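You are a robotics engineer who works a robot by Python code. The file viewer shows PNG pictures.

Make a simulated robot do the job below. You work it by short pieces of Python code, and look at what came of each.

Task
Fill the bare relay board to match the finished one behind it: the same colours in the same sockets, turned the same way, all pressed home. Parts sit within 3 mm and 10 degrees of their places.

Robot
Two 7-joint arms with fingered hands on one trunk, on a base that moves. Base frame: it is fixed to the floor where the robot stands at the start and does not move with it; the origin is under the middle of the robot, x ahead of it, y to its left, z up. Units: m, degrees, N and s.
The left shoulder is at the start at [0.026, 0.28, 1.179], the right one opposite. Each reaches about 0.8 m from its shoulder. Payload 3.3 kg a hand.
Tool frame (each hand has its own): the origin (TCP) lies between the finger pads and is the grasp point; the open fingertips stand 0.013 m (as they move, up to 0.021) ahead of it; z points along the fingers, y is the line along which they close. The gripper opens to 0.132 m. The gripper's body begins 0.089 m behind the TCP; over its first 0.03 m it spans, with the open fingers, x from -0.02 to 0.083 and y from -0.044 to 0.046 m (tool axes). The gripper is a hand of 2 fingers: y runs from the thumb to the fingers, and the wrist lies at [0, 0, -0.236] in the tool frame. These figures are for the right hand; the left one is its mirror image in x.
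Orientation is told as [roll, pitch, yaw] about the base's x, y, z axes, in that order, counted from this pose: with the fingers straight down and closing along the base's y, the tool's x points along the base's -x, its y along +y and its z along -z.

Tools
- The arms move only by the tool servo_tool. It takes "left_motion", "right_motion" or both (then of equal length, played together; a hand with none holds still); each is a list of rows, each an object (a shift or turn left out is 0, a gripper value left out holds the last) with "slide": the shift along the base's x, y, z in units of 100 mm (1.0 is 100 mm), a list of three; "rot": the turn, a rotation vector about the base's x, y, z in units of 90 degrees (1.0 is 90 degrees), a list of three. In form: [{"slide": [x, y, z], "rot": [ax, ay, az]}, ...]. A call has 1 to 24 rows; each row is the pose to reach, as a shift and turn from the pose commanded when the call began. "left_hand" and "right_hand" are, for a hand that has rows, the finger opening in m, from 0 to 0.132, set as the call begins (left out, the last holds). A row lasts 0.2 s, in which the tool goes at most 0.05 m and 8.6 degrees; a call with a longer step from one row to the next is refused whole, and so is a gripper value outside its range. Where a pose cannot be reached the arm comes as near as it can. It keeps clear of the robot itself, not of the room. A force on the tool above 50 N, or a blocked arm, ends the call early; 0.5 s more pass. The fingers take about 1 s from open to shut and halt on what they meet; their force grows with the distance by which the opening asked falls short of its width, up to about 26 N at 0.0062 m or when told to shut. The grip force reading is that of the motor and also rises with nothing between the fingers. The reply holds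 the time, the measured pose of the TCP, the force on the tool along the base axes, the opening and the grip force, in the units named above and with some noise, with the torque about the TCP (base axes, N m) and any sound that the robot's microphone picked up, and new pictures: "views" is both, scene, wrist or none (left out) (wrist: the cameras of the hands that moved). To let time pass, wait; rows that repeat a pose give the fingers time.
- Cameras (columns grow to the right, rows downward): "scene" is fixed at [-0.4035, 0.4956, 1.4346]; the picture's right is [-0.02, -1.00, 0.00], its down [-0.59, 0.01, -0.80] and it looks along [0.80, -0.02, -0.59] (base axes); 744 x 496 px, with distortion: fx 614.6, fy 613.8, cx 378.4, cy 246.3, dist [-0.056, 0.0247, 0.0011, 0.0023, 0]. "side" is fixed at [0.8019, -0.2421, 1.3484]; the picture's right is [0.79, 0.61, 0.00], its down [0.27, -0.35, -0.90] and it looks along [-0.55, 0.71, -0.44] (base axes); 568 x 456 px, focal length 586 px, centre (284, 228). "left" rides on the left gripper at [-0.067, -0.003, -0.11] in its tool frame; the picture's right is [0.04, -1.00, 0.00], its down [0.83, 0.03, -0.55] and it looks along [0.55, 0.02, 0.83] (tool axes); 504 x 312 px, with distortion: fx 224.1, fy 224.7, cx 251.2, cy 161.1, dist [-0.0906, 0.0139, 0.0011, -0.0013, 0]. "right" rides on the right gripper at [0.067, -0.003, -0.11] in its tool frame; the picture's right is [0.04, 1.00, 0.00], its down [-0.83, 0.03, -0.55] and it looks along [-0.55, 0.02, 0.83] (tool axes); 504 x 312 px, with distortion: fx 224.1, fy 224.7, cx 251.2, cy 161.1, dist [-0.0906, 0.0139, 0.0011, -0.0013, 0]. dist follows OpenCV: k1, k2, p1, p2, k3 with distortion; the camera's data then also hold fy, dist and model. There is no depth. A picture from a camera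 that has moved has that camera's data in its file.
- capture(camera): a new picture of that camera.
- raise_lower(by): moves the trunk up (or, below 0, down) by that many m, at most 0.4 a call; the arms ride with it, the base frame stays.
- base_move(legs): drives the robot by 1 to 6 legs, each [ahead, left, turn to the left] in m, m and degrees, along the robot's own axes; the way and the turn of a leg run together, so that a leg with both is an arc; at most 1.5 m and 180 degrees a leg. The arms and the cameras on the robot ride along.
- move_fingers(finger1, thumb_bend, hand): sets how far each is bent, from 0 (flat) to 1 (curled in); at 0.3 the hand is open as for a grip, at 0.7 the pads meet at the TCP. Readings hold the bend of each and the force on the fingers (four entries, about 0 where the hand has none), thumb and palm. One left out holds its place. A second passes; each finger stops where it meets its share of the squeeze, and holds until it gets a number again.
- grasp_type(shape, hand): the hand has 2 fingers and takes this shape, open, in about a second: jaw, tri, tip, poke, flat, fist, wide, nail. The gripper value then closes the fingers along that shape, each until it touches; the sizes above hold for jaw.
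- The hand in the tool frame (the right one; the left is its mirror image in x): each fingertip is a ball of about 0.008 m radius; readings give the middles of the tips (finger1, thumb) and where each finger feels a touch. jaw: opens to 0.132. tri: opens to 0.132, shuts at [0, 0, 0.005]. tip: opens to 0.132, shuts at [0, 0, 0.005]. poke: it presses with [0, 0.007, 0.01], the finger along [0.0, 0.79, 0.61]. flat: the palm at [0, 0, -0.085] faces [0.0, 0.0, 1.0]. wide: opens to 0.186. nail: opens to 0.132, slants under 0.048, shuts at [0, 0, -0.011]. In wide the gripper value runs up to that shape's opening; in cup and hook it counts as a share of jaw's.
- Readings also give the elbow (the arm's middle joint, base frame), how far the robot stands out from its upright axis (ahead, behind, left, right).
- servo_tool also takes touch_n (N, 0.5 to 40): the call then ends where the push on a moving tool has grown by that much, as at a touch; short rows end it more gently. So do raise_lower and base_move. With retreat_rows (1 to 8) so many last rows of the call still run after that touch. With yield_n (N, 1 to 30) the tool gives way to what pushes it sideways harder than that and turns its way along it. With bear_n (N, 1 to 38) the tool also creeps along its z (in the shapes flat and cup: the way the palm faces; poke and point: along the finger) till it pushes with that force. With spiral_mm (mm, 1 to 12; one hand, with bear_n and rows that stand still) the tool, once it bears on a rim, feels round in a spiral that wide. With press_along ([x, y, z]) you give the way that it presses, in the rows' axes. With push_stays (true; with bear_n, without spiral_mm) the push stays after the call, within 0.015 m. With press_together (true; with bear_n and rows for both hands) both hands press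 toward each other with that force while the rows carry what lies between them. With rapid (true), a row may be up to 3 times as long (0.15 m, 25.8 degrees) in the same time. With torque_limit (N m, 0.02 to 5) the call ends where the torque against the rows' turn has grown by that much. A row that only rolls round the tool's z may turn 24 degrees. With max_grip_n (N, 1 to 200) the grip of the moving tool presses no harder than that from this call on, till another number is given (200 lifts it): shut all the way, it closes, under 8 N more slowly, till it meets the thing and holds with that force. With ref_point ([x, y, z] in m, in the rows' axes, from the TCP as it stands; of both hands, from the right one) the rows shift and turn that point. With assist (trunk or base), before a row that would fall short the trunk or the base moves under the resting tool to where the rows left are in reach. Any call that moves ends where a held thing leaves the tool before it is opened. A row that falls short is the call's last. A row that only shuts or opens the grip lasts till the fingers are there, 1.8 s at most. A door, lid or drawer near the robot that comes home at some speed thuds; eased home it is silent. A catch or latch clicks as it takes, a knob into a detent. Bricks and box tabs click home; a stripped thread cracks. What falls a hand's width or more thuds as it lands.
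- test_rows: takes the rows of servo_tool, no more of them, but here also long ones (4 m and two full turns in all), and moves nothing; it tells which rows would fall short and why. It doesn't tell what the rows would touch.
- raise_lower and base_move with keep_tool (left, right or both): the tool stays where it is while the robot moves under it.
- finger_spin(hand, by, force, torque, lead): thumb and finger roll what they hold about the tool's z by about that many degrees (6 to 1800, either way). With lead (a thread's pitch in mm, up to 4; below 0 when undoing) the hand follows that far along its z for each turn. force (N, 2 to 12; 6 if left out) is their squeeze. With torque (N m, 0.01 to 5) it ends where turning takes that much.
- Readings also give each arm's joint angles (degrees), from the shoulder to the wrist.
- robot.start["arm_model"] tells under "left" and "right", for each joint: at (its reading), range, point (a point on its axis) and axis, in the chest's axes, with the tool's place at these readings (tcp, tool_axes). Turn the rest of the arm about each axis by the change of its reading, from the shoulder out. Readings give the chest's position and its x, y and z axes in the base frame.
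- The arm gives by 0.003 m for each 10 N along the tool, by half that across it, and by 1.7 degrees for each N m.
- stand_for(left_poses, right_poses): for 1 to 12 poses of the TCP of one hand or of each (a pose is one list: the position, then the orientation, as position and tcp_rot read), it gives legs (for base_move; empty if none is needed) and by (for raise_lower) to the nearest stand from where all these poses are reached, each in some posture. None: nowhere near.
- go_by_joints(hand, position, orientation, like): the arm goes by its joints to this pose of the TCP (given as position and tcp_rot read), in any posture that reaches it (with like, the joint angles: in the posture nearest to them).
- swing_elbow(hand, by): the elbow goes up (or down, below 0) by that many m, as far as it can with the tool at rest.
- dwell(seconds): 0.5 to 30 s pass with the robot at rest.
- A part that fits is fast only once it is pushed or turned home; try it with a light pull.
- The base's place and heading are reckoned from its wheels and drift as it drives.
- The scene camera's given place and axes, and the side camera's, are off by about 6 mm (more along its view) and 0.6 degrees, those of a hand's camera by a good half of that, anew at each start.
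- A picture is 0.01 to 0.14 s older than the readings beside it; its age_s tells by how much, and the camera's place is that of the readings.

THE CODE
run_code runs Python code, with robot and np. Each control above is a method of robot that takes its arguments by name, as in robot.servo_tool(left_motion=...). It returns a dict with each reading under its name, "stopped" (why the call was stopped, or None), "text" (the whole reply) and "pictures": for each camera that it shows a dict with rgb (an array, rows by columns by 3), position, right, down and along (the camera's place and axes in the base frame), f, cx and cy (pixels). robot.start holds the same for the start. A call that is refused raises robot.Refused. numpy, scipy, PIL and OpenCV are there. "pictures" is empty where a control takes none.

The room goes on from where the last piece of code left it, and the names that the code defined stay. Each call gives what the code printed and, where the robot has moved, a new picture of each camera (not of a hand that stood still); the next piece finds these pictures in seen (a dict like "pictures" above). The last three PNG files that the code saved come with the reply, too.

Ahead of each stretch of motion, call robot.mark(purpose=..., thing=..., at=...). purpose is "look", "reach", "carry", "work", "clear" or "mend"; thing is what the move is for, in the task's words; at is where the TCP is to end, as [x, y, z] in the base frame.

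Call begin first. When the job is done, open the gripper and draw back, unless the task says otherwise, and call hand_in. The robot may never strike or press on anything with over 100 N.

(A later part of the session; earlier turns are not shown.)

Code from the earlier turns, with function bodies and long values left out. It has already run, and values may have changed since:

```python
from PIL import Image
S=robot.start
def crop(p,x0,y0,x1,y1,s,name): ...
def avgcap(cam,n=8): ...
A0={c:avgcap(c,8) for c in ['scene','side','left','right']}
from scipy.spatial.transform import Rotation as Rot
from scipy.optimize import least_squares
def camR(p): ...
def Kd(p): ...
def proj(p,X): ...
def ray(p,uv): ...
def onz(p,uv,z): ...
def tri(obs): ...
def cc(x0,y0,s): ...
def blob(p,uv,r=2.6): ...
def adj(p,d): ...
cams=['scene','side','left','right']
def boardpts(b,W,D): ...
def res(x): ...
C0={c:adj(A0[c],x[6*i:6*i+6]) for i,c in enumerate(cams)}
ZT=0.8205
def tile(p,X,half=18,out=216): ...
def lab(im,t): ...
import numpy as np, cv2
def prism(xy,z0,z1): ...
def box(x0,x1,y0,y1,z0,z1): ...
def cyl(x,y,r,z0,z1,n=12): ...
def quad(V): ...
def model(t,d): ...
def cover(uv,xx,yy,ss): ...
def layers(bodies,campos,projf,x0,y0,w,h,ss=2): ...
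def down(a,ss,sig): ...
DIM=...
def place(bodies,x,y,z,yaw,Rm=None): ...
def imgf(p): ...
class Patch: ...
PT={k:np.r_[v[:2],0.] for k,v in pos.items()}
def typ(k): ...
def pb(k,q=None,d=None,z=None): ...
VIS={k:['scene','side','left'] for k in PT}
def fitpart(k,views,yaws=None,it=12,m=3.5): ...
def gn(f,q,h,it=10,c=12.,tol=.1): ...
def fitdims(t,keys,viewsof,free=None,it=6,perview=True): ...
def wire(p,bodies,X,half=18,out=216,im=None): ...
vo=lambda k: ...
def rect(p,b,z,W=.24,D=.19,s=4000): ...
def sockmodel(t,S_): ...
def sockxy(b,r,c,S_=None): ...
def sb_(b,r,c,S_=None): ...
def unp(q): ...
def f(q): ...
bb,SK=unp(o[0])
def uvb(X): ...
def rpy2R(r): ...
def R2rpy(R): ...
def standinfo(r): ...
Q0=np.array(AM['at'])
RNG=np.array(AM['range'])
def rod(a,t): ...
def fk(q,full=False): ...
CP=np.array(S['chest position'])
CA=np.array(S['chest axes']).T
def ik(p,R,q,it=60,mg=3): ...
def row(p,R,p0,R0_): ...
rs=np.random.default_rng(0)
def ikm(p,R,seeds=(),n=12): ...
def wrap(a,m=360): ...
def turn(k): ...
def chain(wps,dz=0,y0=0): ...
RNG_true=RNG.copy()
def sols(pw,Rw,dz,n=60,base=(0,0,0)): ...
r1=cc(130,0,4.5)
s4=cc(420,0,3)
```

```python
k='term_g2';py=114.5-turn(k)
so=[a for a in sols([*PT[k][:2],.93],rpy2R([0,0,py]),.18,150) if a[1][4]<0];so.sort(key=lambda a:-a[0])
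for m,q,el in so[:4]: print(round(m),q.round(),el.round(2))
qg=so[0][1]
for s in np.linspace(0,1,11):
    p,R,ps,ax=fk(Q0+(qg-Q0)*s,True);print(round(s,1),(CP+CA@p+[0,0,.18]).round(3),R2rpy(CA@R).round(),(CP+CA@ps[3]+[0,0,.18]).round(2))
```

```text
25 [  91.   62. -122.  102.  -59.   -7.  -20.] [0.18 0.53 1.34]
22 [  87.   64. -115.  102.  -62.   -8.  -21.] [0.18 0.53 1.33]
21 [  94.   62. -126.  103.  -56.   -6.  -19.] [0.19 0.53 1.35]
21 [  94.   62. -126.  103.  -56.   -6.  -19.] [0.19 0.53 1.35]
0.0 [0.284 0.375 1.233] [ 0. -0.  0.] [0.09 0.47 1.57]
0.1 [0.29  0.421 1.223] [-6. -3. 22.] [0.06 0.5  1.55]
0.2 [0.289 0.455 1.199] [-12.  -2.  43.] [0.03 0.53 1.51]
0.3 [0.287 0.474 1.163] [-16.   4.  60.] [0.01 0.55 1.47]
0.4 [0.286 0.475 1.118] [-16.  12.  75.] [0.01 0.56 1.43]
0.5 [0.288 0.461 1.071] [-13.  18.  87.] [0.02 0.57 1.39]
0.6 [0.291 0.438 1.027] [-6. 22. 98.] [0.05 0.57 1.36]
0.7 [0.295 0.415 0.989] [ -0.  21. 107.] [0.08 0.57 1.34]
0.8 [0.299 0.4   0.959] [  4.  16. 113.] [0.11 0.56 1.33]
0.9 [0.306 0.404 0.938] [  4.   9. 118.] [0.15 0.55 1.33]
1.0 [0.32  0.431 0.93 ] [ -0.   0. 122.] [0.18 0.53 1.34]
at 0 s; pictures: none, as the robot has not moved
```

```python
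LOG=[];VW=[]
def keep(r,tag=''):
    global last
    last=r;LOG.append((tag,{k:v for k,v in r.items() if k!='pictures'}))
    return r
def brief(r):
    print('t',r['time'],'stop',r['stopped'],'p',np.array(r['left_position']),'rot',r['left_tcp_rot'],'F',r['left_ft_force'],'T',r['left_wrist_torque'],'open',r['left_opening'],'grip',r['left_finger_force'],'q',np.round(r['left_joint angles']).astype(int))
    ex=[k for k in r if k not in S and k not in('pictures',)]
    for k in ex: print('   ',k,r[k])
k='term_g2'
robot.mark(purpose='reach',thing='green terminal block',at=[*PT[k][:2],.835])
r=keep(robot.raise_lower(by=.18));brief(r)
r=keep(robot.go_by_joints(hand='left',position=[*PT[k][:2],.93],orientation=[0,0,py],like=list(qg)));print(r['text'])
```

```text
t 2.8 stop None p [0.2882 0.3764 1.2296] rot [-0.2, 0.2, 0.1] F [0.6, 0.5, 0.1] T [-0.03, 0.02, 0.02] open 0.1321 grip 0.0 q [  -8  143   16  126  -54   41 -118]
time: 7.2
left_position: [0.3206, 0.4308, 0.9299]
left_tcp_rot: [0.2, 0.0, 121.9]
left_ft_force: [-0.1, -0.6, -0.2]
left_wrist_torque: [0.01, 0.05, -0.03]
left_opening: 0.1321
left_finger_force: 0.0
left_shape: jaw
left_bend: [0.3, 0.3]
left_finger forces: [0.0, 0.1, 0.0, 0.0, 0.0, 0.1]
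left_fingertips: [[0.0004, 0.0745, 0.0045], [-0.0005, -0.0754, 0.0046]]
left_joint angles: [88.8, 62.7, -119.1, 102.4, -60.4, -6.9, -20.1]
left_elbow: [0.1745, 0.5291, 1.338]
right_position: [0.2817, 0.0282, 1.166]
right_tcp_rot: [-0.1, 0.1, 0.0]
right_ft_force: [0.3, -0.5, 0.4]
right_wrist_torque: [-0.01, 0.02, -0.02]
right_opening: 0.1319
right_finger_force: 0.0
right_shape: jaw
right_bend: [0.3, 0.3]
right_finger forces: [0.0, 0.0, 0.0, 0.0, 0.1, 0.0]
right_fingertips: [[0.0, 0.0747, 0.0052], [0.0, -0.0739, 0.0044]]
right_joint angles: [115.9, -14.1, -89.7, 90.0, -83.6, 24.8, 105.6]
right_elbow: [0.2679, -0.1807, 1.4789]
trunk travel left (down, up): [-0.64, 0.121]
robot x, y, heading: [-0.0012, -0.0013, -0.1]
stands out: [0.396, 0.28, 0.602, 0.34]
chest position: [0.006, 0.0037, 1.3562]
chest axes: [[1.0, 0.0, -0.0056], [0.0, 1.0, -0.0024], [0.0056, 0.0024, 1.0]]
at 7 s; pictures: scene, right, left, side
```

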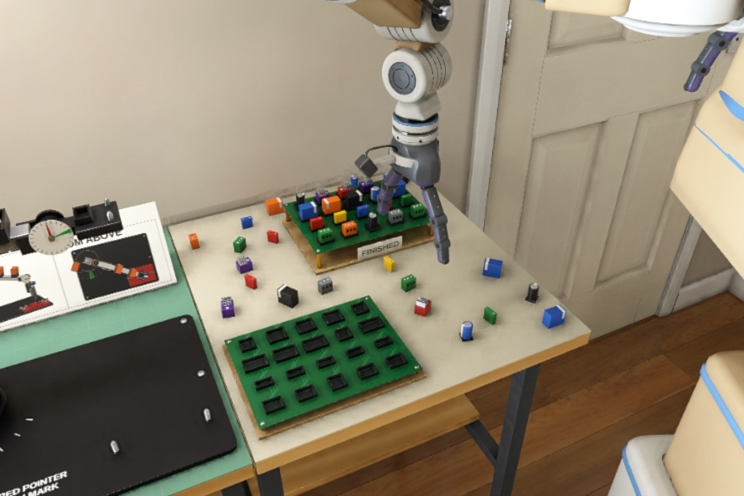

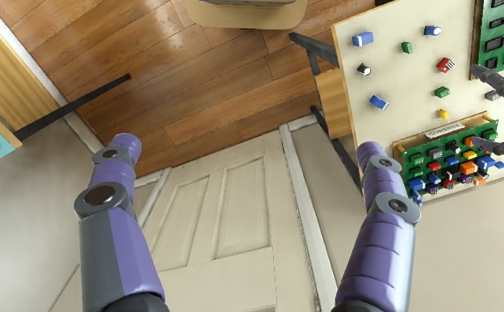

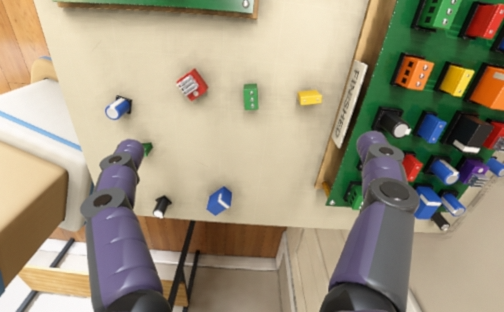

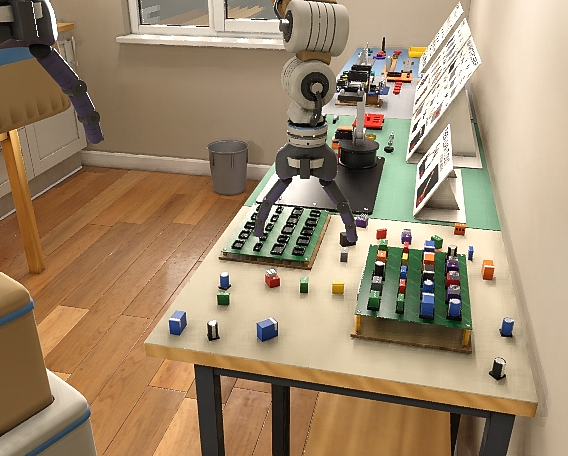

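```python
def adjc(p,d):
    R=camR(p);q=dict(p);q['position']=p['position']+R.T@d[:3]
    q['right'],q['down'],q['along']=Rot.from_rotvec(d[3:]).as_matrix()@R;return q
CAL={}
for c in cams:
    R=camR(A0[c]);CAL[c]=np.r_[R@(C0[c]['position']-A0[c]['position']),Rot.from_matrix(camR(C0[c])@R.T).as_rotvec()]
def cal(c,p): return adjc(p,CAL[c])
def hmid(k): return DIM[typ(k)][3 if typ(k)=='cap' else 2]*.5e-3
OBS=[] # (cam, raw pose, kind, key, uv, sigma)
def rawpose(p): return {k:v for k,v in p.items() if k not in('rgb','f32')}
def obspart(c,raw,k,add=True,excl=None,sig=.25):
    p=cal(c,raw);q=PT[k].copy()
    for m in(5,3):
        P_=Patch(p,c,pb(k,q),m,excl)
        o=gn(lambda s:P_.res(pb(k,s*[1e-3,1e-3,1])),q*[1e3,1e3,1],[.1,.1,.7],10);q=o[0]*[1e-3,1e-3,1]
    uv=proj(p,[q[0],q[1],ZT+hmid(k)])[0]
    if add: OBS.append((c,rawpose(raw),'p',k,uv,sig))
    return q,o[2]
def obssock(c,raw,r_,c_,add=True,excl=None,sig=.25):
    p=cal(c,raw);d=np.zeros(2)
    for m in(4,2.5):
        P_=Patch(p,c,sb_(bb+np.r_[d*1e-3,0,0],r_,c_),m,excl)
        o=gn(lambda s:P_.res(sb_(bb+np.r_[s*1e-3,0,0],r_,c_)),d,[.1,.1],10,c=8);d=o[0]
    uv=proj(p,[*(sockxy(bb,r_,c_)+d*1e-3),bb[2]+SK['h']*.7e-3])[0]
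    if add: OBS.append((c,rawpose(raw),'s',(r_,c_),uv,sig))
    return d,o[2]
ZT=.8215
for k in PT:
    for c in VIS[k]:
        if (k,c) in[('cap_b2','scene'),('term_g1','side'),('cap_k2','right'),('reg_p1','side'),('term_or','side')]: continue
        obspart(c,A0[c],k)
for r_ in range(4):
    for c_ in range(5): obssock('scene',A0['scene'],r_,c_)
for r_,c_ in [(3,0),(3,1),(3,2),(3,3),(3,4),(2,3),(2,4),(1,2),(1,3),(1,4),(0,1),(0,2),(0,3),(0,4)]: obssock('left',A0['left'],r_,c_)
for r_,c_ in [(0,4),(1,4),(1,3),(0,3),(1,2),(3,4),(0,2),(1,1),(0,1)]: obssock('side',A0['side'],r_,c_,sig=.4)
L1=avgcap('left',4);R1=avgcap('right',4)
for k in['term_g2','reg_r','cap_b1','fuse_y','rel_b2','cap_k1']:
    q,e=obspart('left',L1,k);print(k,(q-PT[k])*[1e3,1e3,1],round(e,1))
for k in['term_g2','reg_r','cap_b1','fuse_y','rel_b2','cap_k1','rel_b1','fuse_g']:
    q,e=obspart('right',R1,k);print('R',k,(q-PT[k])*[1e3,1e3,1],round(e,1))
PRI=[] # extra residual functions
def BA(verbose=True):
    global ZT,bb,SK
    kk=sorted({o[3] for o in OBS if o[2]=='p'})
    x0=np.r_[np.concatenate([CAL[c] for c in cams]),bb,SK['pu']*1e-3,SK['pv']*1e-3,ZT,np.concatenate([PT[k][:2] for k in kk])]
    grp={}
    for o in OBS: grp.setdefault((o[0],tuple(o[1]['position']),tuple(o[1]['right'])),[]).append(o)
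    def res(x,split=False):
        S_=dict(SK,pu=x[28]*1e3,pv=x[29]*1e3);b=x[24:28];rr=[]
        for (c,_,_2),os_ in grp.items():
            i=cams.index(c);p=adjc(os_[0][1],x[6*i:6*i+6])
            X=[[*x[31+2*kk.index(o[3]):33+2*kk.index(o[3])],x[30]+hmid(o[3])] if o[2]=='p' else [*sockxy(b,*o[3],S_),b[2]+SK['h']*.7e-3] for o in os_]
            rr.append(((proj(p,X)-[o[4] for o in os_])/np.array([o[5] for o in os_])[:,None]).ravel())
        if split: return [(g[0],round(float(np.sqrt(np.mean(a**2))),1)) for g,a in zip(grp,rr)]
        for i,c in enumerate(cams):
            s=1 if i<2 else .55;rr+=[x[6*i:6*i+3]/(.004*s),x[6*i+3:6*i+6]/(np.radians(.4)*s)]
        for f in PRI: rr.append(np.atleast_1d(f(x)))
        return np.concatenate(rr)
    o=least_squares(res,x0,x_scale=1e-3,loss='soft_l1',f_scale=1.5);x=o.x
    for i,c in enumerate(cams): CAL[c]=x[6*i:6*i+6]
    bb=x[24:28].copy();SK['pu'],SK['pv']=x[28]*1e3,x[29]*1e3;ZT=x[30]
    for i,k in enumerate(kk): PT[k][:2]=x[31+2*i:33+2*i]
    sd_=np.sqrt(np.diag(np.linalg.inv(o.jac.T@o.jac)))
    if verbose:
        print(res(x,True));print('left cal',CAL['left']*[1e3,1e3,1e3,57.3,57.3,57.3],'sd',sd_[12:18]*[1e3,1e3,1e3,57.3,57.3,57.3])
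        print('board',bb,np.degrees(bb[3]),'sd',sd_[24:27]*1e3,'pitch',SK['pu'],SK['pv'],'ZT',ZT,sd_[30]*1e3)
BA();print(PT['term_g2'])
crop(L1,330,0,504,250,6,'a.png')
```

```text
term_g2 [-1.2027  3.7145  0.5947] 8.7
reg_r [-1.0885  3.4512  0.3416] 17.0
cap_b1 [  0.0354   2.9508 -15.6207] 25.6
fuse_y [-1.8878  3.0955  1.5642] 6.6
rel_b2 [-2.4384  3.9428 -0.6833] 7.4
cap_k1 [-2.4344  4.4213  1.4167] 15.1
R term_g2 [-0.8875  2.7474  3.1657] 15.6
R reg_r [-0.1954  3.5938  0.2187] 20.5
R cap_b1 [-1.218   2.5756 -0.313 ] 10.0
R fuse_y [1.3325 4.0888 4.4729] 14.0
R rel_b2 [0.2409 3.9609 0.7687] 12.2
R cap_k1 [-0.0074  2.1496  2.4056] 9.8
R rel_b1 [-0.0202  2.8716 -1.3256] 9.7
R fuse_g [-0.2829  1.8994 -0.5338] 15.0
[('scene', 0.6), ('side', 0.7), ('left', 1.0), ('right', 1.1), ('left', 1.6), ('right', 1.2)]
left cal [ 0.0681  0.0284 -1.3236 -0.0599 -0.0853  0.3977] sd [0.5903 1.0615 1.439  0.1176 0.1172 0.1328]
board [0.1648 0.559  0.8351 0.431 ] 24.692211274501858 sd [0.5134 0.4902 1.8617] pitch 42.12923901481666 37.97715104444362 ZT 0.8193016169547561 1.8427086998568083
[  0.3183   0.4322 -58.0658]
at 7 s; pictures: a.png
```

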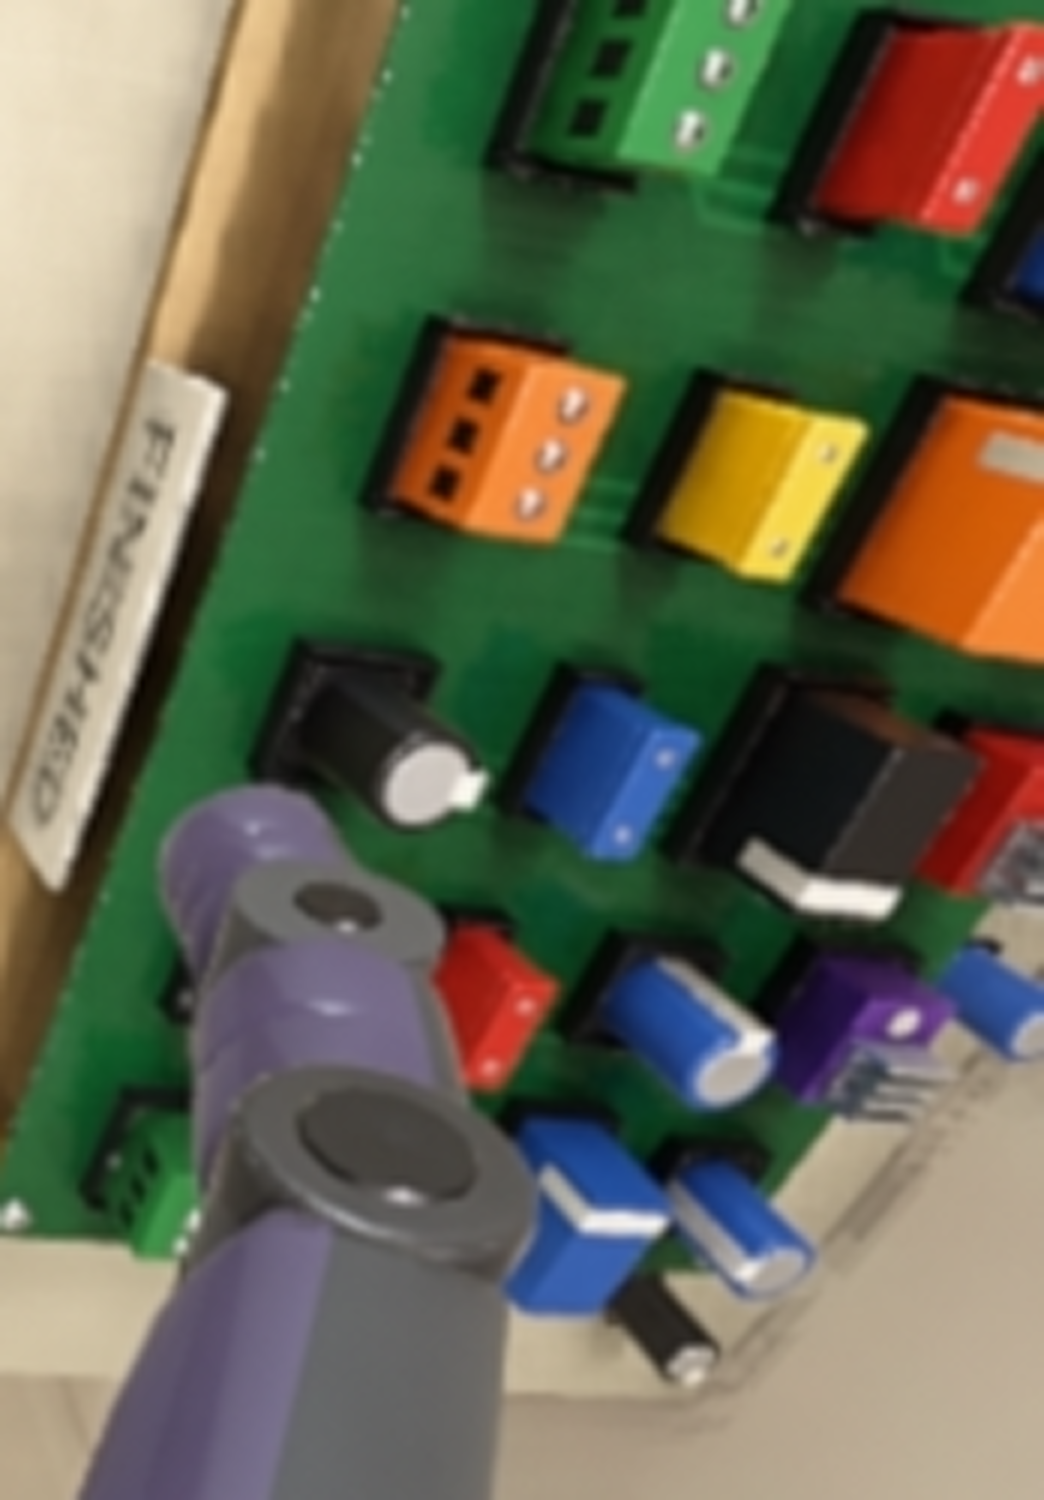

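```python
from scipy.spatial.transform import Slerp
def mpose(r=None):
    r=r or last;return np.array(r['left_position']),rpy2R(r['left_tcp_rot'])
def mkrows(ps,Rs,p0,R0_):
    return [{'slide':[float(a) for a in (p-p0)*10],'rot':[float(a) for a in Rot.from_matrix(R@R0_.T).as_rotvec()/(np.pi/2)]} for p,R in zip(ps,Rs)]
def ease(n):
    t=np.arange(1,n+1)/n;return .35*t+.65*(t*t*(3-2*t)) 
def line(p0,R0_,p1,R1,n):
    rv=Rot.from_matrix(R1@R0_.T).as_rotvec();s=ease(n)
    return [p0+(p1-p0)*a for a in s],[Rot.from_rotvec(rv*a).as_matrix()@R0_ for a in s]
def Ry(y): return rpy2R([0,0,y])
CMD=[np.r_[.3198,.4307,.93],Ry(py)]
def go(ps,Rs,tag='',base=None,**kw):
    p0,R0_=base or CMD
    r=robot.servo_tool(left_motion=mkrows(ps,Rs,p0,R0_),**kw);CMD[0],CMD[1]=np.array(ps[-1]),Rs[-1];keep(r,tag);brief(r);return r
CMD[0]=np.r_[.3198,.4307,.93]
def camtool(r,p):
    t,R=mpose(r);return R.T@(p['position']-t),R.T@camR(p).T
print(camtool(S,S['pictures']['left'])[0],camtool(last,L1)[0],camtool(last,seen['left'])[0])
p1=np.r_[PT[k][:2],ZT+.052]
r=go(*line(*CMD,p1,Ry(py),5),tag='hover',left_hand=.032,views='wrist')
print(r['left_fingertips'],camtool(r,r['pictures']['left'])[0])
```

```text
[-0.0669 -0.005  -0.111 ] [-0.0675 -0.0013 -0.1103] [-0.0675 -0.0013 -0.1103]
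t 9.3 stop None p [0.2417 0.3185 0.8711] rot [0.3, 0.0, 121.9] F [0.8, 1.2, 0.8] T [0.0, 0.0, 0.0] open 0.0311 grip 0.1 q [  73   50 -119  117  -55  -28    3]
    left joints allow a turn about the tool's z of [180.0, -170.0]
[[0.0, 0.0222, 0.0055], [0.0002, -0.0255, 0.005]] [-0.0665 -0.002  -0.1106]
at 9 s; pictures: scene, left, side
```

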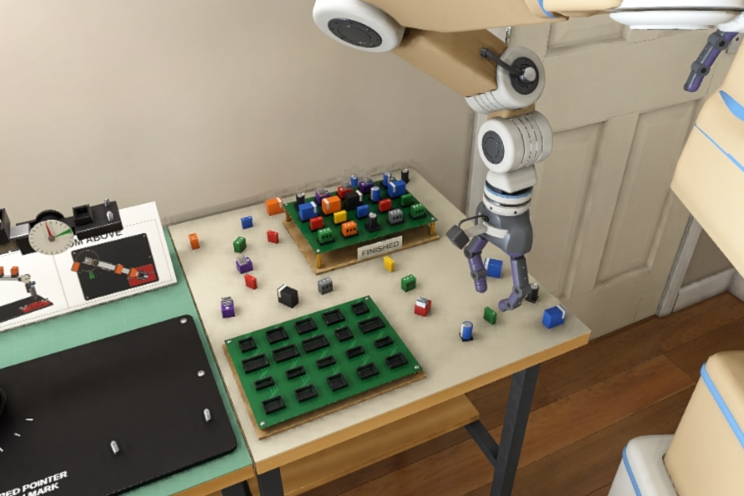

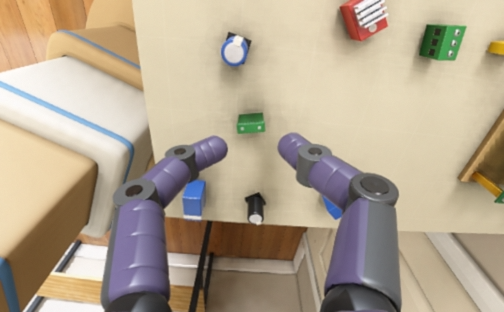

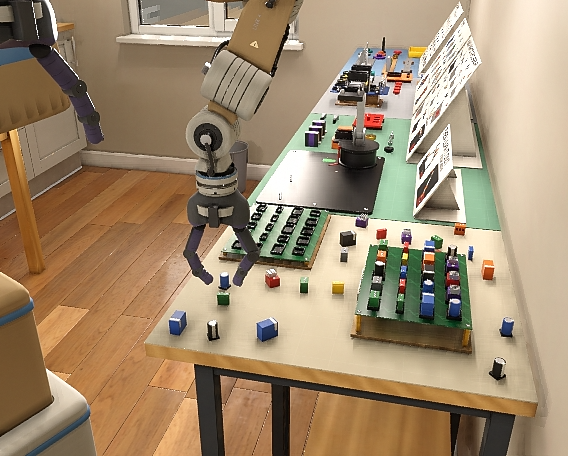

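```python
L2=avgcap('left',4);SD2=avgcap('side',4);SC2=avgcap('scene',4)
crop(L2,90,80,420,312,4.5,'a.png')
crop(SD2,165,190,285,315,10,'b.png')
print(last['left_bend'],last['left_fingertips'])
print([ (t,np.round(r['left_position'],4)) for t,r in LOG], L2['position'],r['pictures']['left']['position'])
```

```text
[0.62, 0.6] [[0.0, 0.0222, 0.0055], [0.0002, -0.0255, 0.005]]
[('', array([0.2882, 0.3764, 1.2296])), ('', array([0.3206, 0.4308, 0.9299])), ('hover', array([0.2417, 0.3185, 0.8711]))] [0.2088 0.3763 0.9817] [0.2088 0.3763 0.9817]
at 9 s; pictures: a.png, b.png
```

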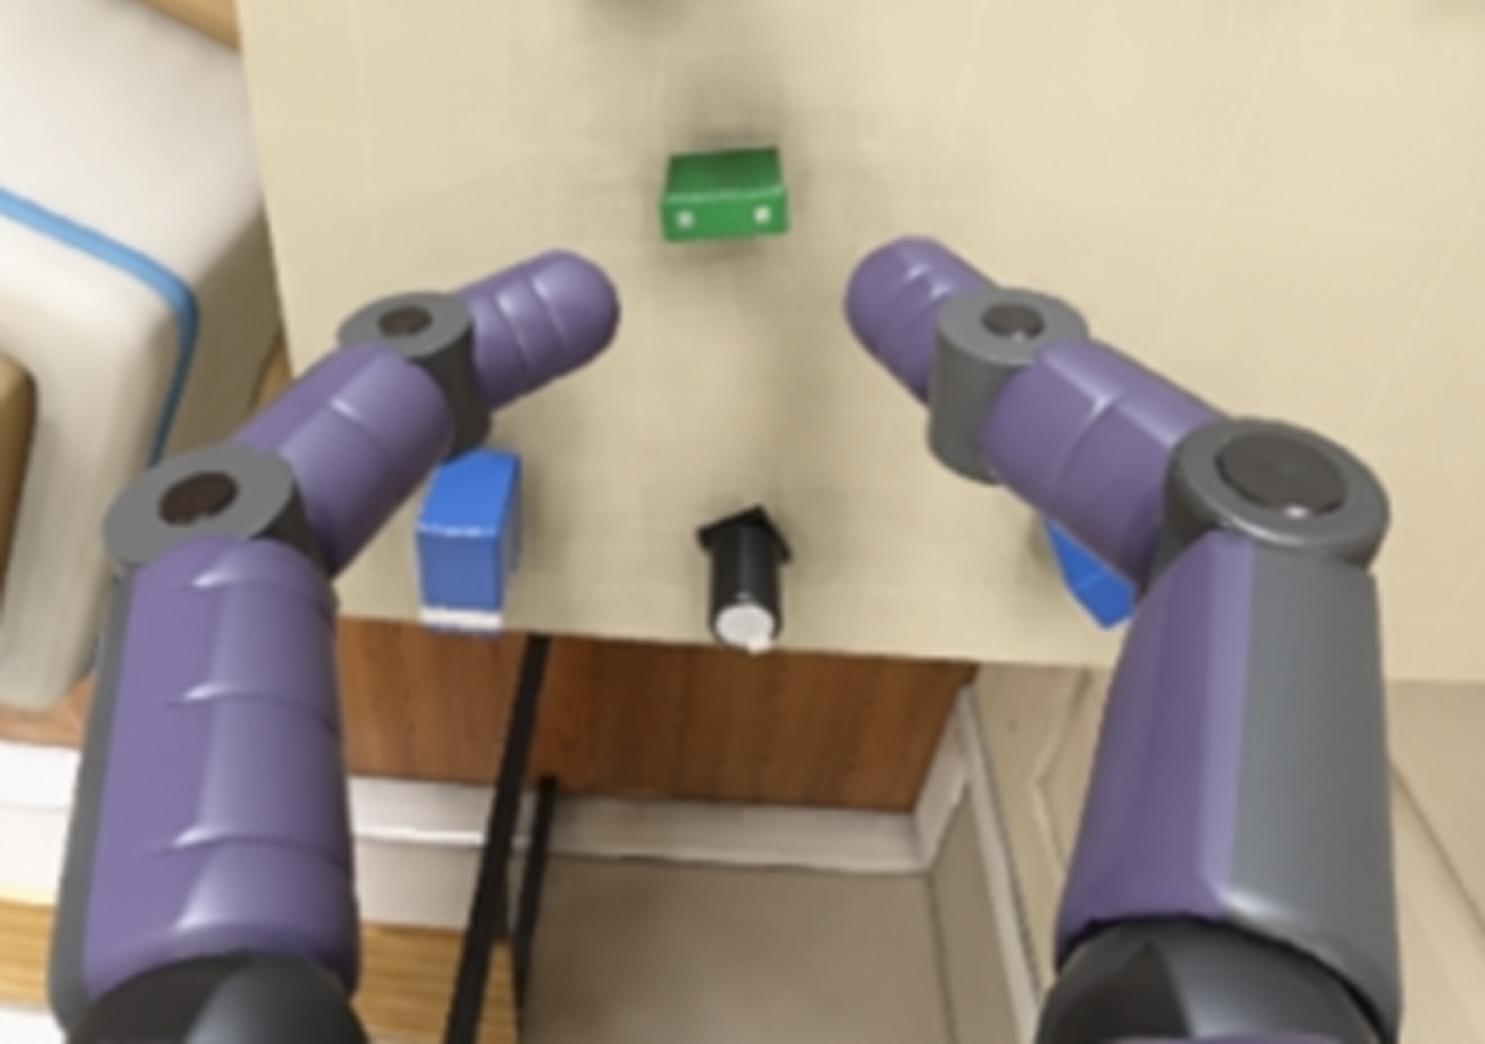

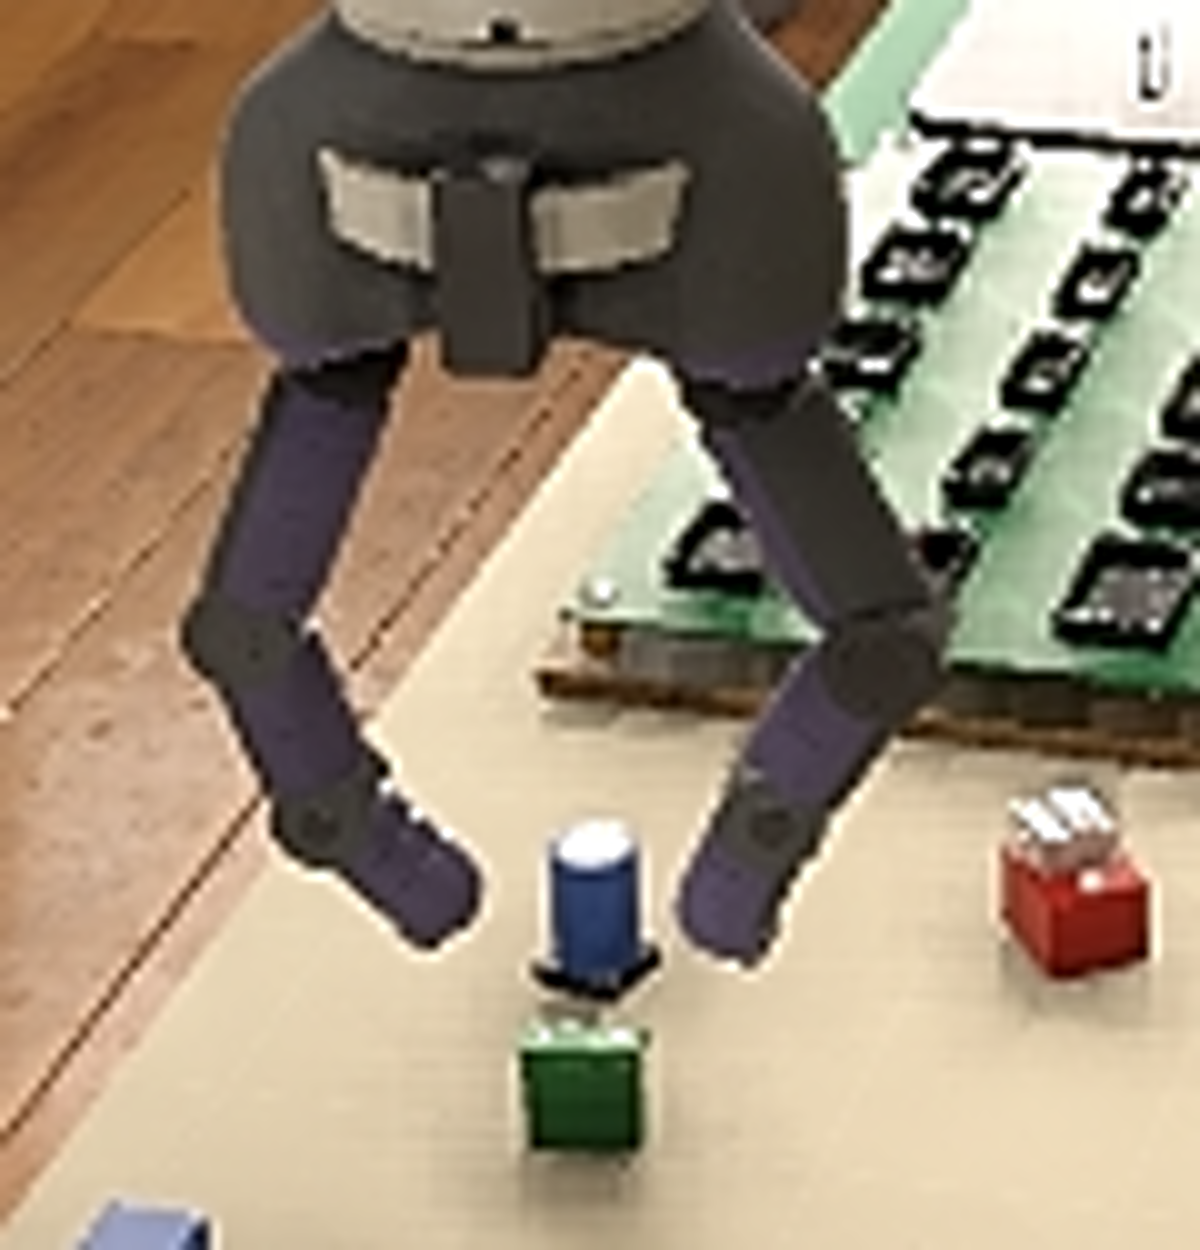

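```python
samples=[(S,A0['left']),(LOG[1][1],L1),(LOG[2][1],L2)]
Rn=np.array([[.04,-1,0],[.83,.03,-.55],[.55,.02,.83]]).T;u_,_,v_=np.linalg.svd(Rn);Rn=u_@v_
for r_,p_ in samples:
    a,b=camtool(r_,p_);print(a,np.degrees(Rot.from_matrix(b@Rn.T).as_rotvec()),'base off',1e3*mpose(r_)[1]@(a-[-.067,-.003,-.11]))
for kk in['term_g2','reg_r','cap_b1','fuse_g','cap_k1']:
    q,e=obspart('left',L2,kk);print(kk,(q-PT[kk])*[1e3,1e3,1],round(e,1))
BA()
t,R=mpose();pc=cal('left',L2);ptool=dict(pc,position=R.T@(pc['position']-t),right=R.T@pc['right'],down=R.T@pc['down'],along=R.T@pc['along'])
def onx(p,uv,x):
    v=ray(p,uv);tt=(x-p['position'][0])/v[:,0];return p['position']+v*tt[:,None]
l2=cc(90,80,4.5)
print('tips',onx(ptool,[l2(563,308),l2(903,295)],0)*1e3)
print('dip',onx(ptool,[l2(405,322),l2(1012,322)],-.0095)*1e3)
print('pip',onx(ptool,[l2(198,498),l2(1280,472)],-.011)*1e3)
pc=cal('side',SD2);pst=dict(pc,position=R.T@(pc['position']-t),right=R.T@pc['right'],down=R.T@pc['down'],along=R.T@pc['along'])
q2=cc(165,190,10)
print('side tips',onx(pst,[q2(432,893),q2(730,912)],0)*1e3,'dip',onx(pst,[q2(325,825),q2(770,827)],.0095)*1e3,'pip',onx(pst,[q2(243,645),q2(880,665)],.011)*1e3)
```

```text
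[-0.0669 -0.005  -0.111 ] [-0.0726 -0.1147  0.2269] base off [-0.0881 -2.0016  1.0247]
[-0.0675 -0.0013 -0.1103] [ 0.0221 -0.061   0.2583] base off [-1.6675 -0.4693  0.3111]
[-0.0665 -0.002  -0.1106] [0.0724 0.0233 0.1257] base off [-0.5305 -0.9708  0.6172]
term_g2 [ 0.9317 -0.5458  3.7026] 19.4
reg_r [ 1.2497 -0.4358 -1.0667] 30.3
cap_b1 [-0.3438 -0.1973 -0.4861] 13.8
fuse_g [ 0.1802 -0.5191 -1.5364] 13.0
cap_k1 [ 0.7609 -1.1238  2.419 ] 16.6
[('scene', 0.5), ('side', 0.7), ('left', 1.1), ('right', 0.9), ('left', 2.4), ('right', 1.2), ('left', 0.9)]
left cal [-0.0066 -0.6325 -1.518   0.0531 -0.1856  0.6507] sd [0.4375 1.0043 1.3932 0.0998 0.0817 0.09  ]
board [0.1639 0.5586 0.8354 0.4352] 24.936025920337237 sd [0.3557 0.3885 1.6906] pitch 42.13915125175052 37.98473618076845 ZT 0.8195513152821018 1.6692249816529354
tips [[  0.      21.9138   5.1623]
 [  0.     -23.8571   6.4792]]
dip [[ -9.5     36.5388 -13.3971]
 [ -9.5    -32.0118 -16.5312]]
pip [[-11.      46.5322 -45.3713]
 [-11.     -49.1421 -44.9759]]
side tips [[  0.      23.3544   6.6886]
 [  0.     -24.1845   6.7348]] dip [[  9.5     37.2038 -10.3362]
 [  9.5    -32.7248 -14.9009]] pip [[ 11.      47.6786 -42.2878]
 [ 11.     -50.5354 -45.332 ]]
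at 9 s; pictures: none, as the robot has not moved
```

```python
def gkey(o): return (o[0],tuple(o[1]['position']),tuple(o[1]['right']))
VD={}
def BA(verbose=True,sp=.0007,sr=.08):
    global ZT,bb,SK
    kk=sorted({o[3] for o in OBS if o[2]=='p'})
    grp={}
    for o in OBS: grp.setdefault(gkey(o),[]).append(o)
    hv=[g for g in grp if g[0] in('left','right')];n0=31+2*len(kk)
    x0=np.r_[np.concatenate([CAL[c] for c in cams]),bb,SK['pu']*1e-3,SK['pv']*1e-3,ZT,np.concatenate([PT[k][:2] for k in kk]),np.concatenate([VD.get(g,np.zeros(6)) for g in hv])]
    def res(x,split=False):
        S_=dict(SK,pu=x[28]*1e3,pv=x[29]*1e3);b=x[24:28];rr=[]
        for g,os_ in grp.items():
            i=cams.index(g[0]);p=os_[0][1]
            if g in hv: j=n0+6*hv.index(g);p=adj(p,x[j:j+6])
            p=adjc(p,x[6*i:6*i+6])
            X=[[*x[31+2*kk.index(o[3]):33+2*kk.index(o[3])],x[30]+hmid(o[3])] if o[2]=='p' else [*sockxy(b,*o[3],S_),b[2]+SK['h']*.7e-3] for o in os_]
            rr.append(((proj(p,X)-[o[4] for o in os_])/np.array([o[5] for o in os_])[:,None]).ravel())
        if split: return rr
        for i,c in enumerate(cams):
            s=1 if i<2 else .55;rr+=[x[6*i:6*i+3]/(.004*s),x[6*i+3:6*i+6]/(np.radians(.4)*s)]
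        rr.append((x[n0:].reshape(-1,6)/np.r_[[sp]*3,[np.radians(sr)]*3]).ravel())
        for f in PRI: rr.append(np.atleast_1d(f(x)))
        return np.concatenate(rr)
    o=least_squares(res,x0,x_scale=1e-3,loss='soft_l1',f_scale=1.5,max_nfev=15);x=o.x
    for i,c in enumerate(cams): CAL[c]=x[6*i:6*i+6]
    bb=x[24:28].copy();SK['pu'],SK['pv']=x[28]*1e3,x[29]*1e3;ZT=x[30]
    for i,k in enumerate(kk): PT[k][:2]=x[31+2*i:33+2*i]
    for i,g in enumerate(hv): VD[g]=x[n0+6*i:n0+6*i+6]
    sd_=np.sqrt(np.diag(np.linalg.inv(o.jac.T@o.jac)));sc_=np.r_[1e3,1e3,1e3,57.3,57.3,57.3]
    if verbose:
        for g,a in list(zip(grp,res(x,True)))[-8:]: print(g[0],len(a)//2,round(float(np.sqrt(np.mean(a**2))),1),(VD[g]*sc_).round(2) if g in hv else '',a.round(1) if len(a)<14 and verbose==2 else '')
        print('left cal',(CAL['left']*sc_).round(2),'sd',(sd_[12:18]*sc_).round(2))
        print('board',bb,np.degrees(bb[3]).round(2),'sd',(sd_[24:27]*1e3).round(2),'pitch',SK['pu'].round(2),SK['pv'].round(2),'ZT',ZT.round(4))
BA(2,sp=.0015)
print(PT['fuse_g'])
```

```text
scene 38 0.5  
side 25 0.7  
left 27 1.1 [ 0.75  0.32  0.22  0.   -0.   -0.04] 
right 4 0.7 [-0.53  1.09  0.16  0.02  0.01 -0.01] [ 0.2  1.2 -0.6 -0.6  1.1  0.  -0.5 -0.6]
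left 6 2.4 [ 0.45 -0.67  0.47 -0.01  0.01  0.02] [-0.6  0.3  1.2  0.6 -4.7 -6.  -0.7  0.4  1.8 -0.7  1.2  1.2]
right 8 1.0 [ 0.29 -0.55 -0.65 -0.01 -0.   -0.02] 
left 5 0.7 [ 0.26  0.44  0.22  0.01 -0.    0.06] [ 0.5 -0.2 -1.  -1.   0.7  1.   0.4  0.4 -0.8 -0.2]
left cal [ 0.35  0.78 -2.18 -0.03 -0.09  0.36] sd [1.06 1.38 1.67 0.12 0.12 0.15]
board [0.1662 0.5583 0.8379 0.4294] 24.6 sd [1.26 1.34 2.17] pitch 41.93 37.81 ZT 0.8221
[   0.2417    0.3184 -143.4054]
at 9 s; pictures: none, as the robot has not moved
```

```python
OBS[:]=[o for o in OBS if not(o[3]=='cap_b1' and gkey(o)==gkey(('left',L1)))]
from scipy.ndimage import map_coordinates
MT=np.array([-.067,-.003,-.11]);MR=Rot.from_rotvec(np.radians([0.01,-.05,.2])).as_matrix()@Rn
def toolcam(p,d=None):
    q=dict(p,position=MT.copy(),right=MR[:,0],down=MR[:,1],along=MR[:,2]);return adjc(q,CAL['left'] if d is None else d)
def tipedges(p,tip,a0,a1):
    pc=toolcam(p);c=proj(pc,tip)[0];rad=224*.008/np.linalg.norm(np.array(tip)-pc['position']);out=[]
    im=imgf(p)
    for a in np.radians(np.linspace(a0,a1,15)):
        d=np.array([np.cos(a),-np.sin(a)]);ss_=np.arange(rad-6,rad+8,.1);P_=c+ss_[:,None]*d-.5
        v=np.stack([map_coordinates(im[...,j],[P_[:,1],P_[:,0]],order=3) for j in range(3)],1)
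        g=np.linalg.norm(np.gradient(v,axis=0),axis=1);i=np.argmax(g[5:-5])+5
        out.append(c+ss_[i]*d)
    return np.array(out)
TE=[];ims=[]
for p_,r_,angs in[(L2,LOG[2][1],[(-50,100),(75,225)]),(L1,LOG[1][1],[(0,120),(60,180)]),(A0['left'],S,[(0,120),(60,180)])]:
    for tip,an in zip(r_['left_fingertips'],angs):
        e=tipedges(p_,tip,*an);TE.append((p_,np.array(tip),e))
        im=tile(toolcam(p_),tip,24,288);c=proj(toolcam(p_),tip)[0]
        for q in e: cv2.circle(im,tuple(((q-c)*6+143.5).astype(int)),2,(0,255,0),-1)
        cv2.circle(im,(144,144),3,(255,0,0),-1);ims.append(im)
        v=ray(toolcam(p_),e);w=np.array(tip)-toolcam(p_)['position'];print((np.linalg.norm(np.cross(v,w),axis=1)*1e3).round(1))
Image.fromarray(np.vstack([np.hstack(ims[0::2]),np.hstack(ims[1::2])])).save('a.png')
```

```text
[8.7 8.8 8.8 8.7 8.8 8.6 8.4 8.1 7.9 7.8 7.6 7.6 7.6 7.7 7.3]
[8.5 8.3 8.3 8.  8.  8.1 8.2 8.4 8.5 8.6 8.8 8.9 8.8 8.9 8.9]
[11.   9.2  9.2  8.7  9.8  8.4  8.3  8.3  8.1  8.1  8.   8.2  3.9  8.2  8.2]
[8.  7.7 7.9 7.9 7.9 8.  8.1 8.3 8.3 8.8 9.  9.3 9.6 9.6 9.9]
[ 7.7  7.8  9.5 11.3 11.4 11.5 11.6  9.8 10.1  9.2  7.8  7.8  7.8  7.8  7.8]
[8.7 8.1 7.8 7.6 7.7 7.9 8.3 8.5 8.8 9.1 8.9 8.9 9.1 9.3 9.4]
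at 9 s; pictures: a.png
```

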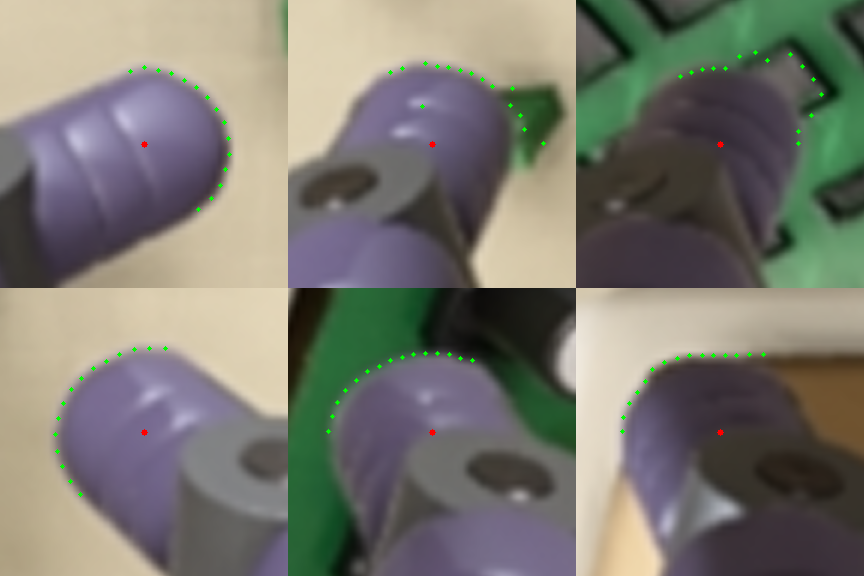

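```python
sel=[(0,range(0,14)),(1,range(1,15)),(2,range(5,12)),(3,range(5,14)),(4,[0,1,10,11,12]),(5,range(8,15))]
def tipres(x):
    out=[]
    for i,idx in sel:
        p_,tip,e=TE[i];pc=toolcam(p_,x[12:18]);v=ray(pc,e[list(idx)]);out+=list(np.linalg.norm(np.cross(v,tip-pc['position']),axis=1))
    out=np.array(out);return np.r_[(out-out.mean())/.001,(out.mean()-.0083)/.0004]
PRI[:]=[tipres]
BA(1,sp=.0005,sr=.05)
part='fuse_g'
q,e=obspart('left',L2,part,add=False);print(q,e,PT[part])
q2_,e=obspart('scene',A0['scene'],part,add=False);print(q2_,e)
q2_,e=obspart('left',A0['left'],part,add=False);print(q2_,e)
def test(wps,base=None):
    p0,R0_=base or CMD;t=robot.test_rows(left_motion=mkrows([np.array(w[0]) for w in wps],[Ry(w[1]) if np.isscalar(w[1]) else w[1] for w in wps],p0,R0_));print(t['text'].split('\n')[0])
s=sockxy(bb,1,4)
test([([*q[:2],ZT+.04],36),([*q[:2],ZT+.019],36),([*q[:2],.9],36),([*s,.9],114.5),([*s,.855],114.5)])
```

```text
scene 38 0.5  
side 25 0.7  
left 27 1.1 [ 0.09  0.68  0.19  0.02 -0.   -0.04] 
right 4 0.7 [-0.3   0.42  0.17  0.03  0.02  0.01] 
left 5 0.7 [ 0.28 -0.87 -0.18 -0.02 -0.    0.03] 
right 8 1.0 [ 0.22 -0.35 -0.15 -0.03 -0.01 -0.02] 
left 5 0.4 [-0.17  0.09  0.01  0.01  0.    0.01] 
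left cal [ 0.54  0.27 -2.93  0.04 -0.11  0.39] sd [0.34 0.36 0.7  0.1  0.1  0.11]
board [0.1654 0.5589 0.8377 0.43  ] 24.64 sd [0.66 0.72 0.92] pitch 42.03 37.9 ZT 0.8219
[   0.2414    0.3184 -144.8367] 13.11290245058154 [   0.2412    0.3185 -143.4054]
[   0.2414    0.3188 -141.0607] 7.5855733458221035
[   0.2412    0.3166 -136.0071] 14.859549747229263
every row is in reach
at 9 s; pictures: scene, side
```

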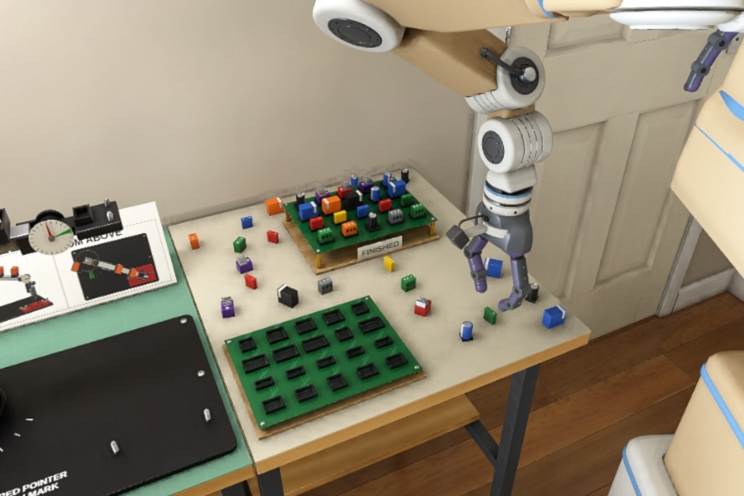

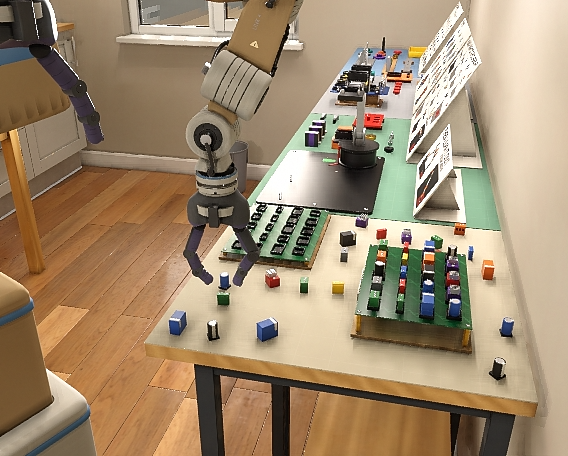

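```python
def smooth(t): t=np.clip(t,0,1);return t*t*(3-2*t)
def trap(t,a=.25):
    t=np.clip(t,0,1);v=1/(1-a)
    return np.where(t<a,v*t*t/(2*a),np.where(t>1-a,1-v*(1-t)**2/(2*a),v*(t-a/2)))
YAW=[py]
part='fuse_g';PT[part]=np.r_[q[:2],-144.]
gp=np.r_[PT[part][:2],ZT+.0195];gy=216.
n=18;t=np.arange(1,n+1)/n;p0=CMD[0]
ps=[np.r_[p0[:2]+(gp[:2]-p0[:2])*trap(a/.7),p0[2]+(gp[2]-p0[2])*smooth((a-.55)/.45)] for a in t]
Rs=[Ry(py+(gy-py)*trap(a/.8,.2)) for a in t]
robot.mark(purpose='reach',thing='green fuse',at=list(gp))
r=go(ps,Rs,'pregrasp',left_hand=.020,views='wrist');print(r['left_fingertips'])
L3=avgcap('left',3);crop(L3,150,90,350,220,6,'a.png')
qq,e=obspart('left',L3,part,add=False);print(qq,e,PT[part])
```

```text
t 13.3 stop None p [0.2409 0.3185 0.8415] rot [0.2, 0.0, -143.9] F [0.5, 0.3, 0.2] T [-0.02, 0.01, -0.02] open 0.0203 grip 0.1 q [  62   50 -111  111  -54  -31   90]
    left joints allow a turn about the tool's z of [270.0, -90.0]
[[-0.0002, 0.0175, 0.0051], [0.0001, -0.0178, 0.0057]]
[   0.2418    0.3191 -136.2371] 18.636713476329145 [   0.2414    0.3184 -144.    ]
at 13 s; pictures: scene, left, side, a.png
```

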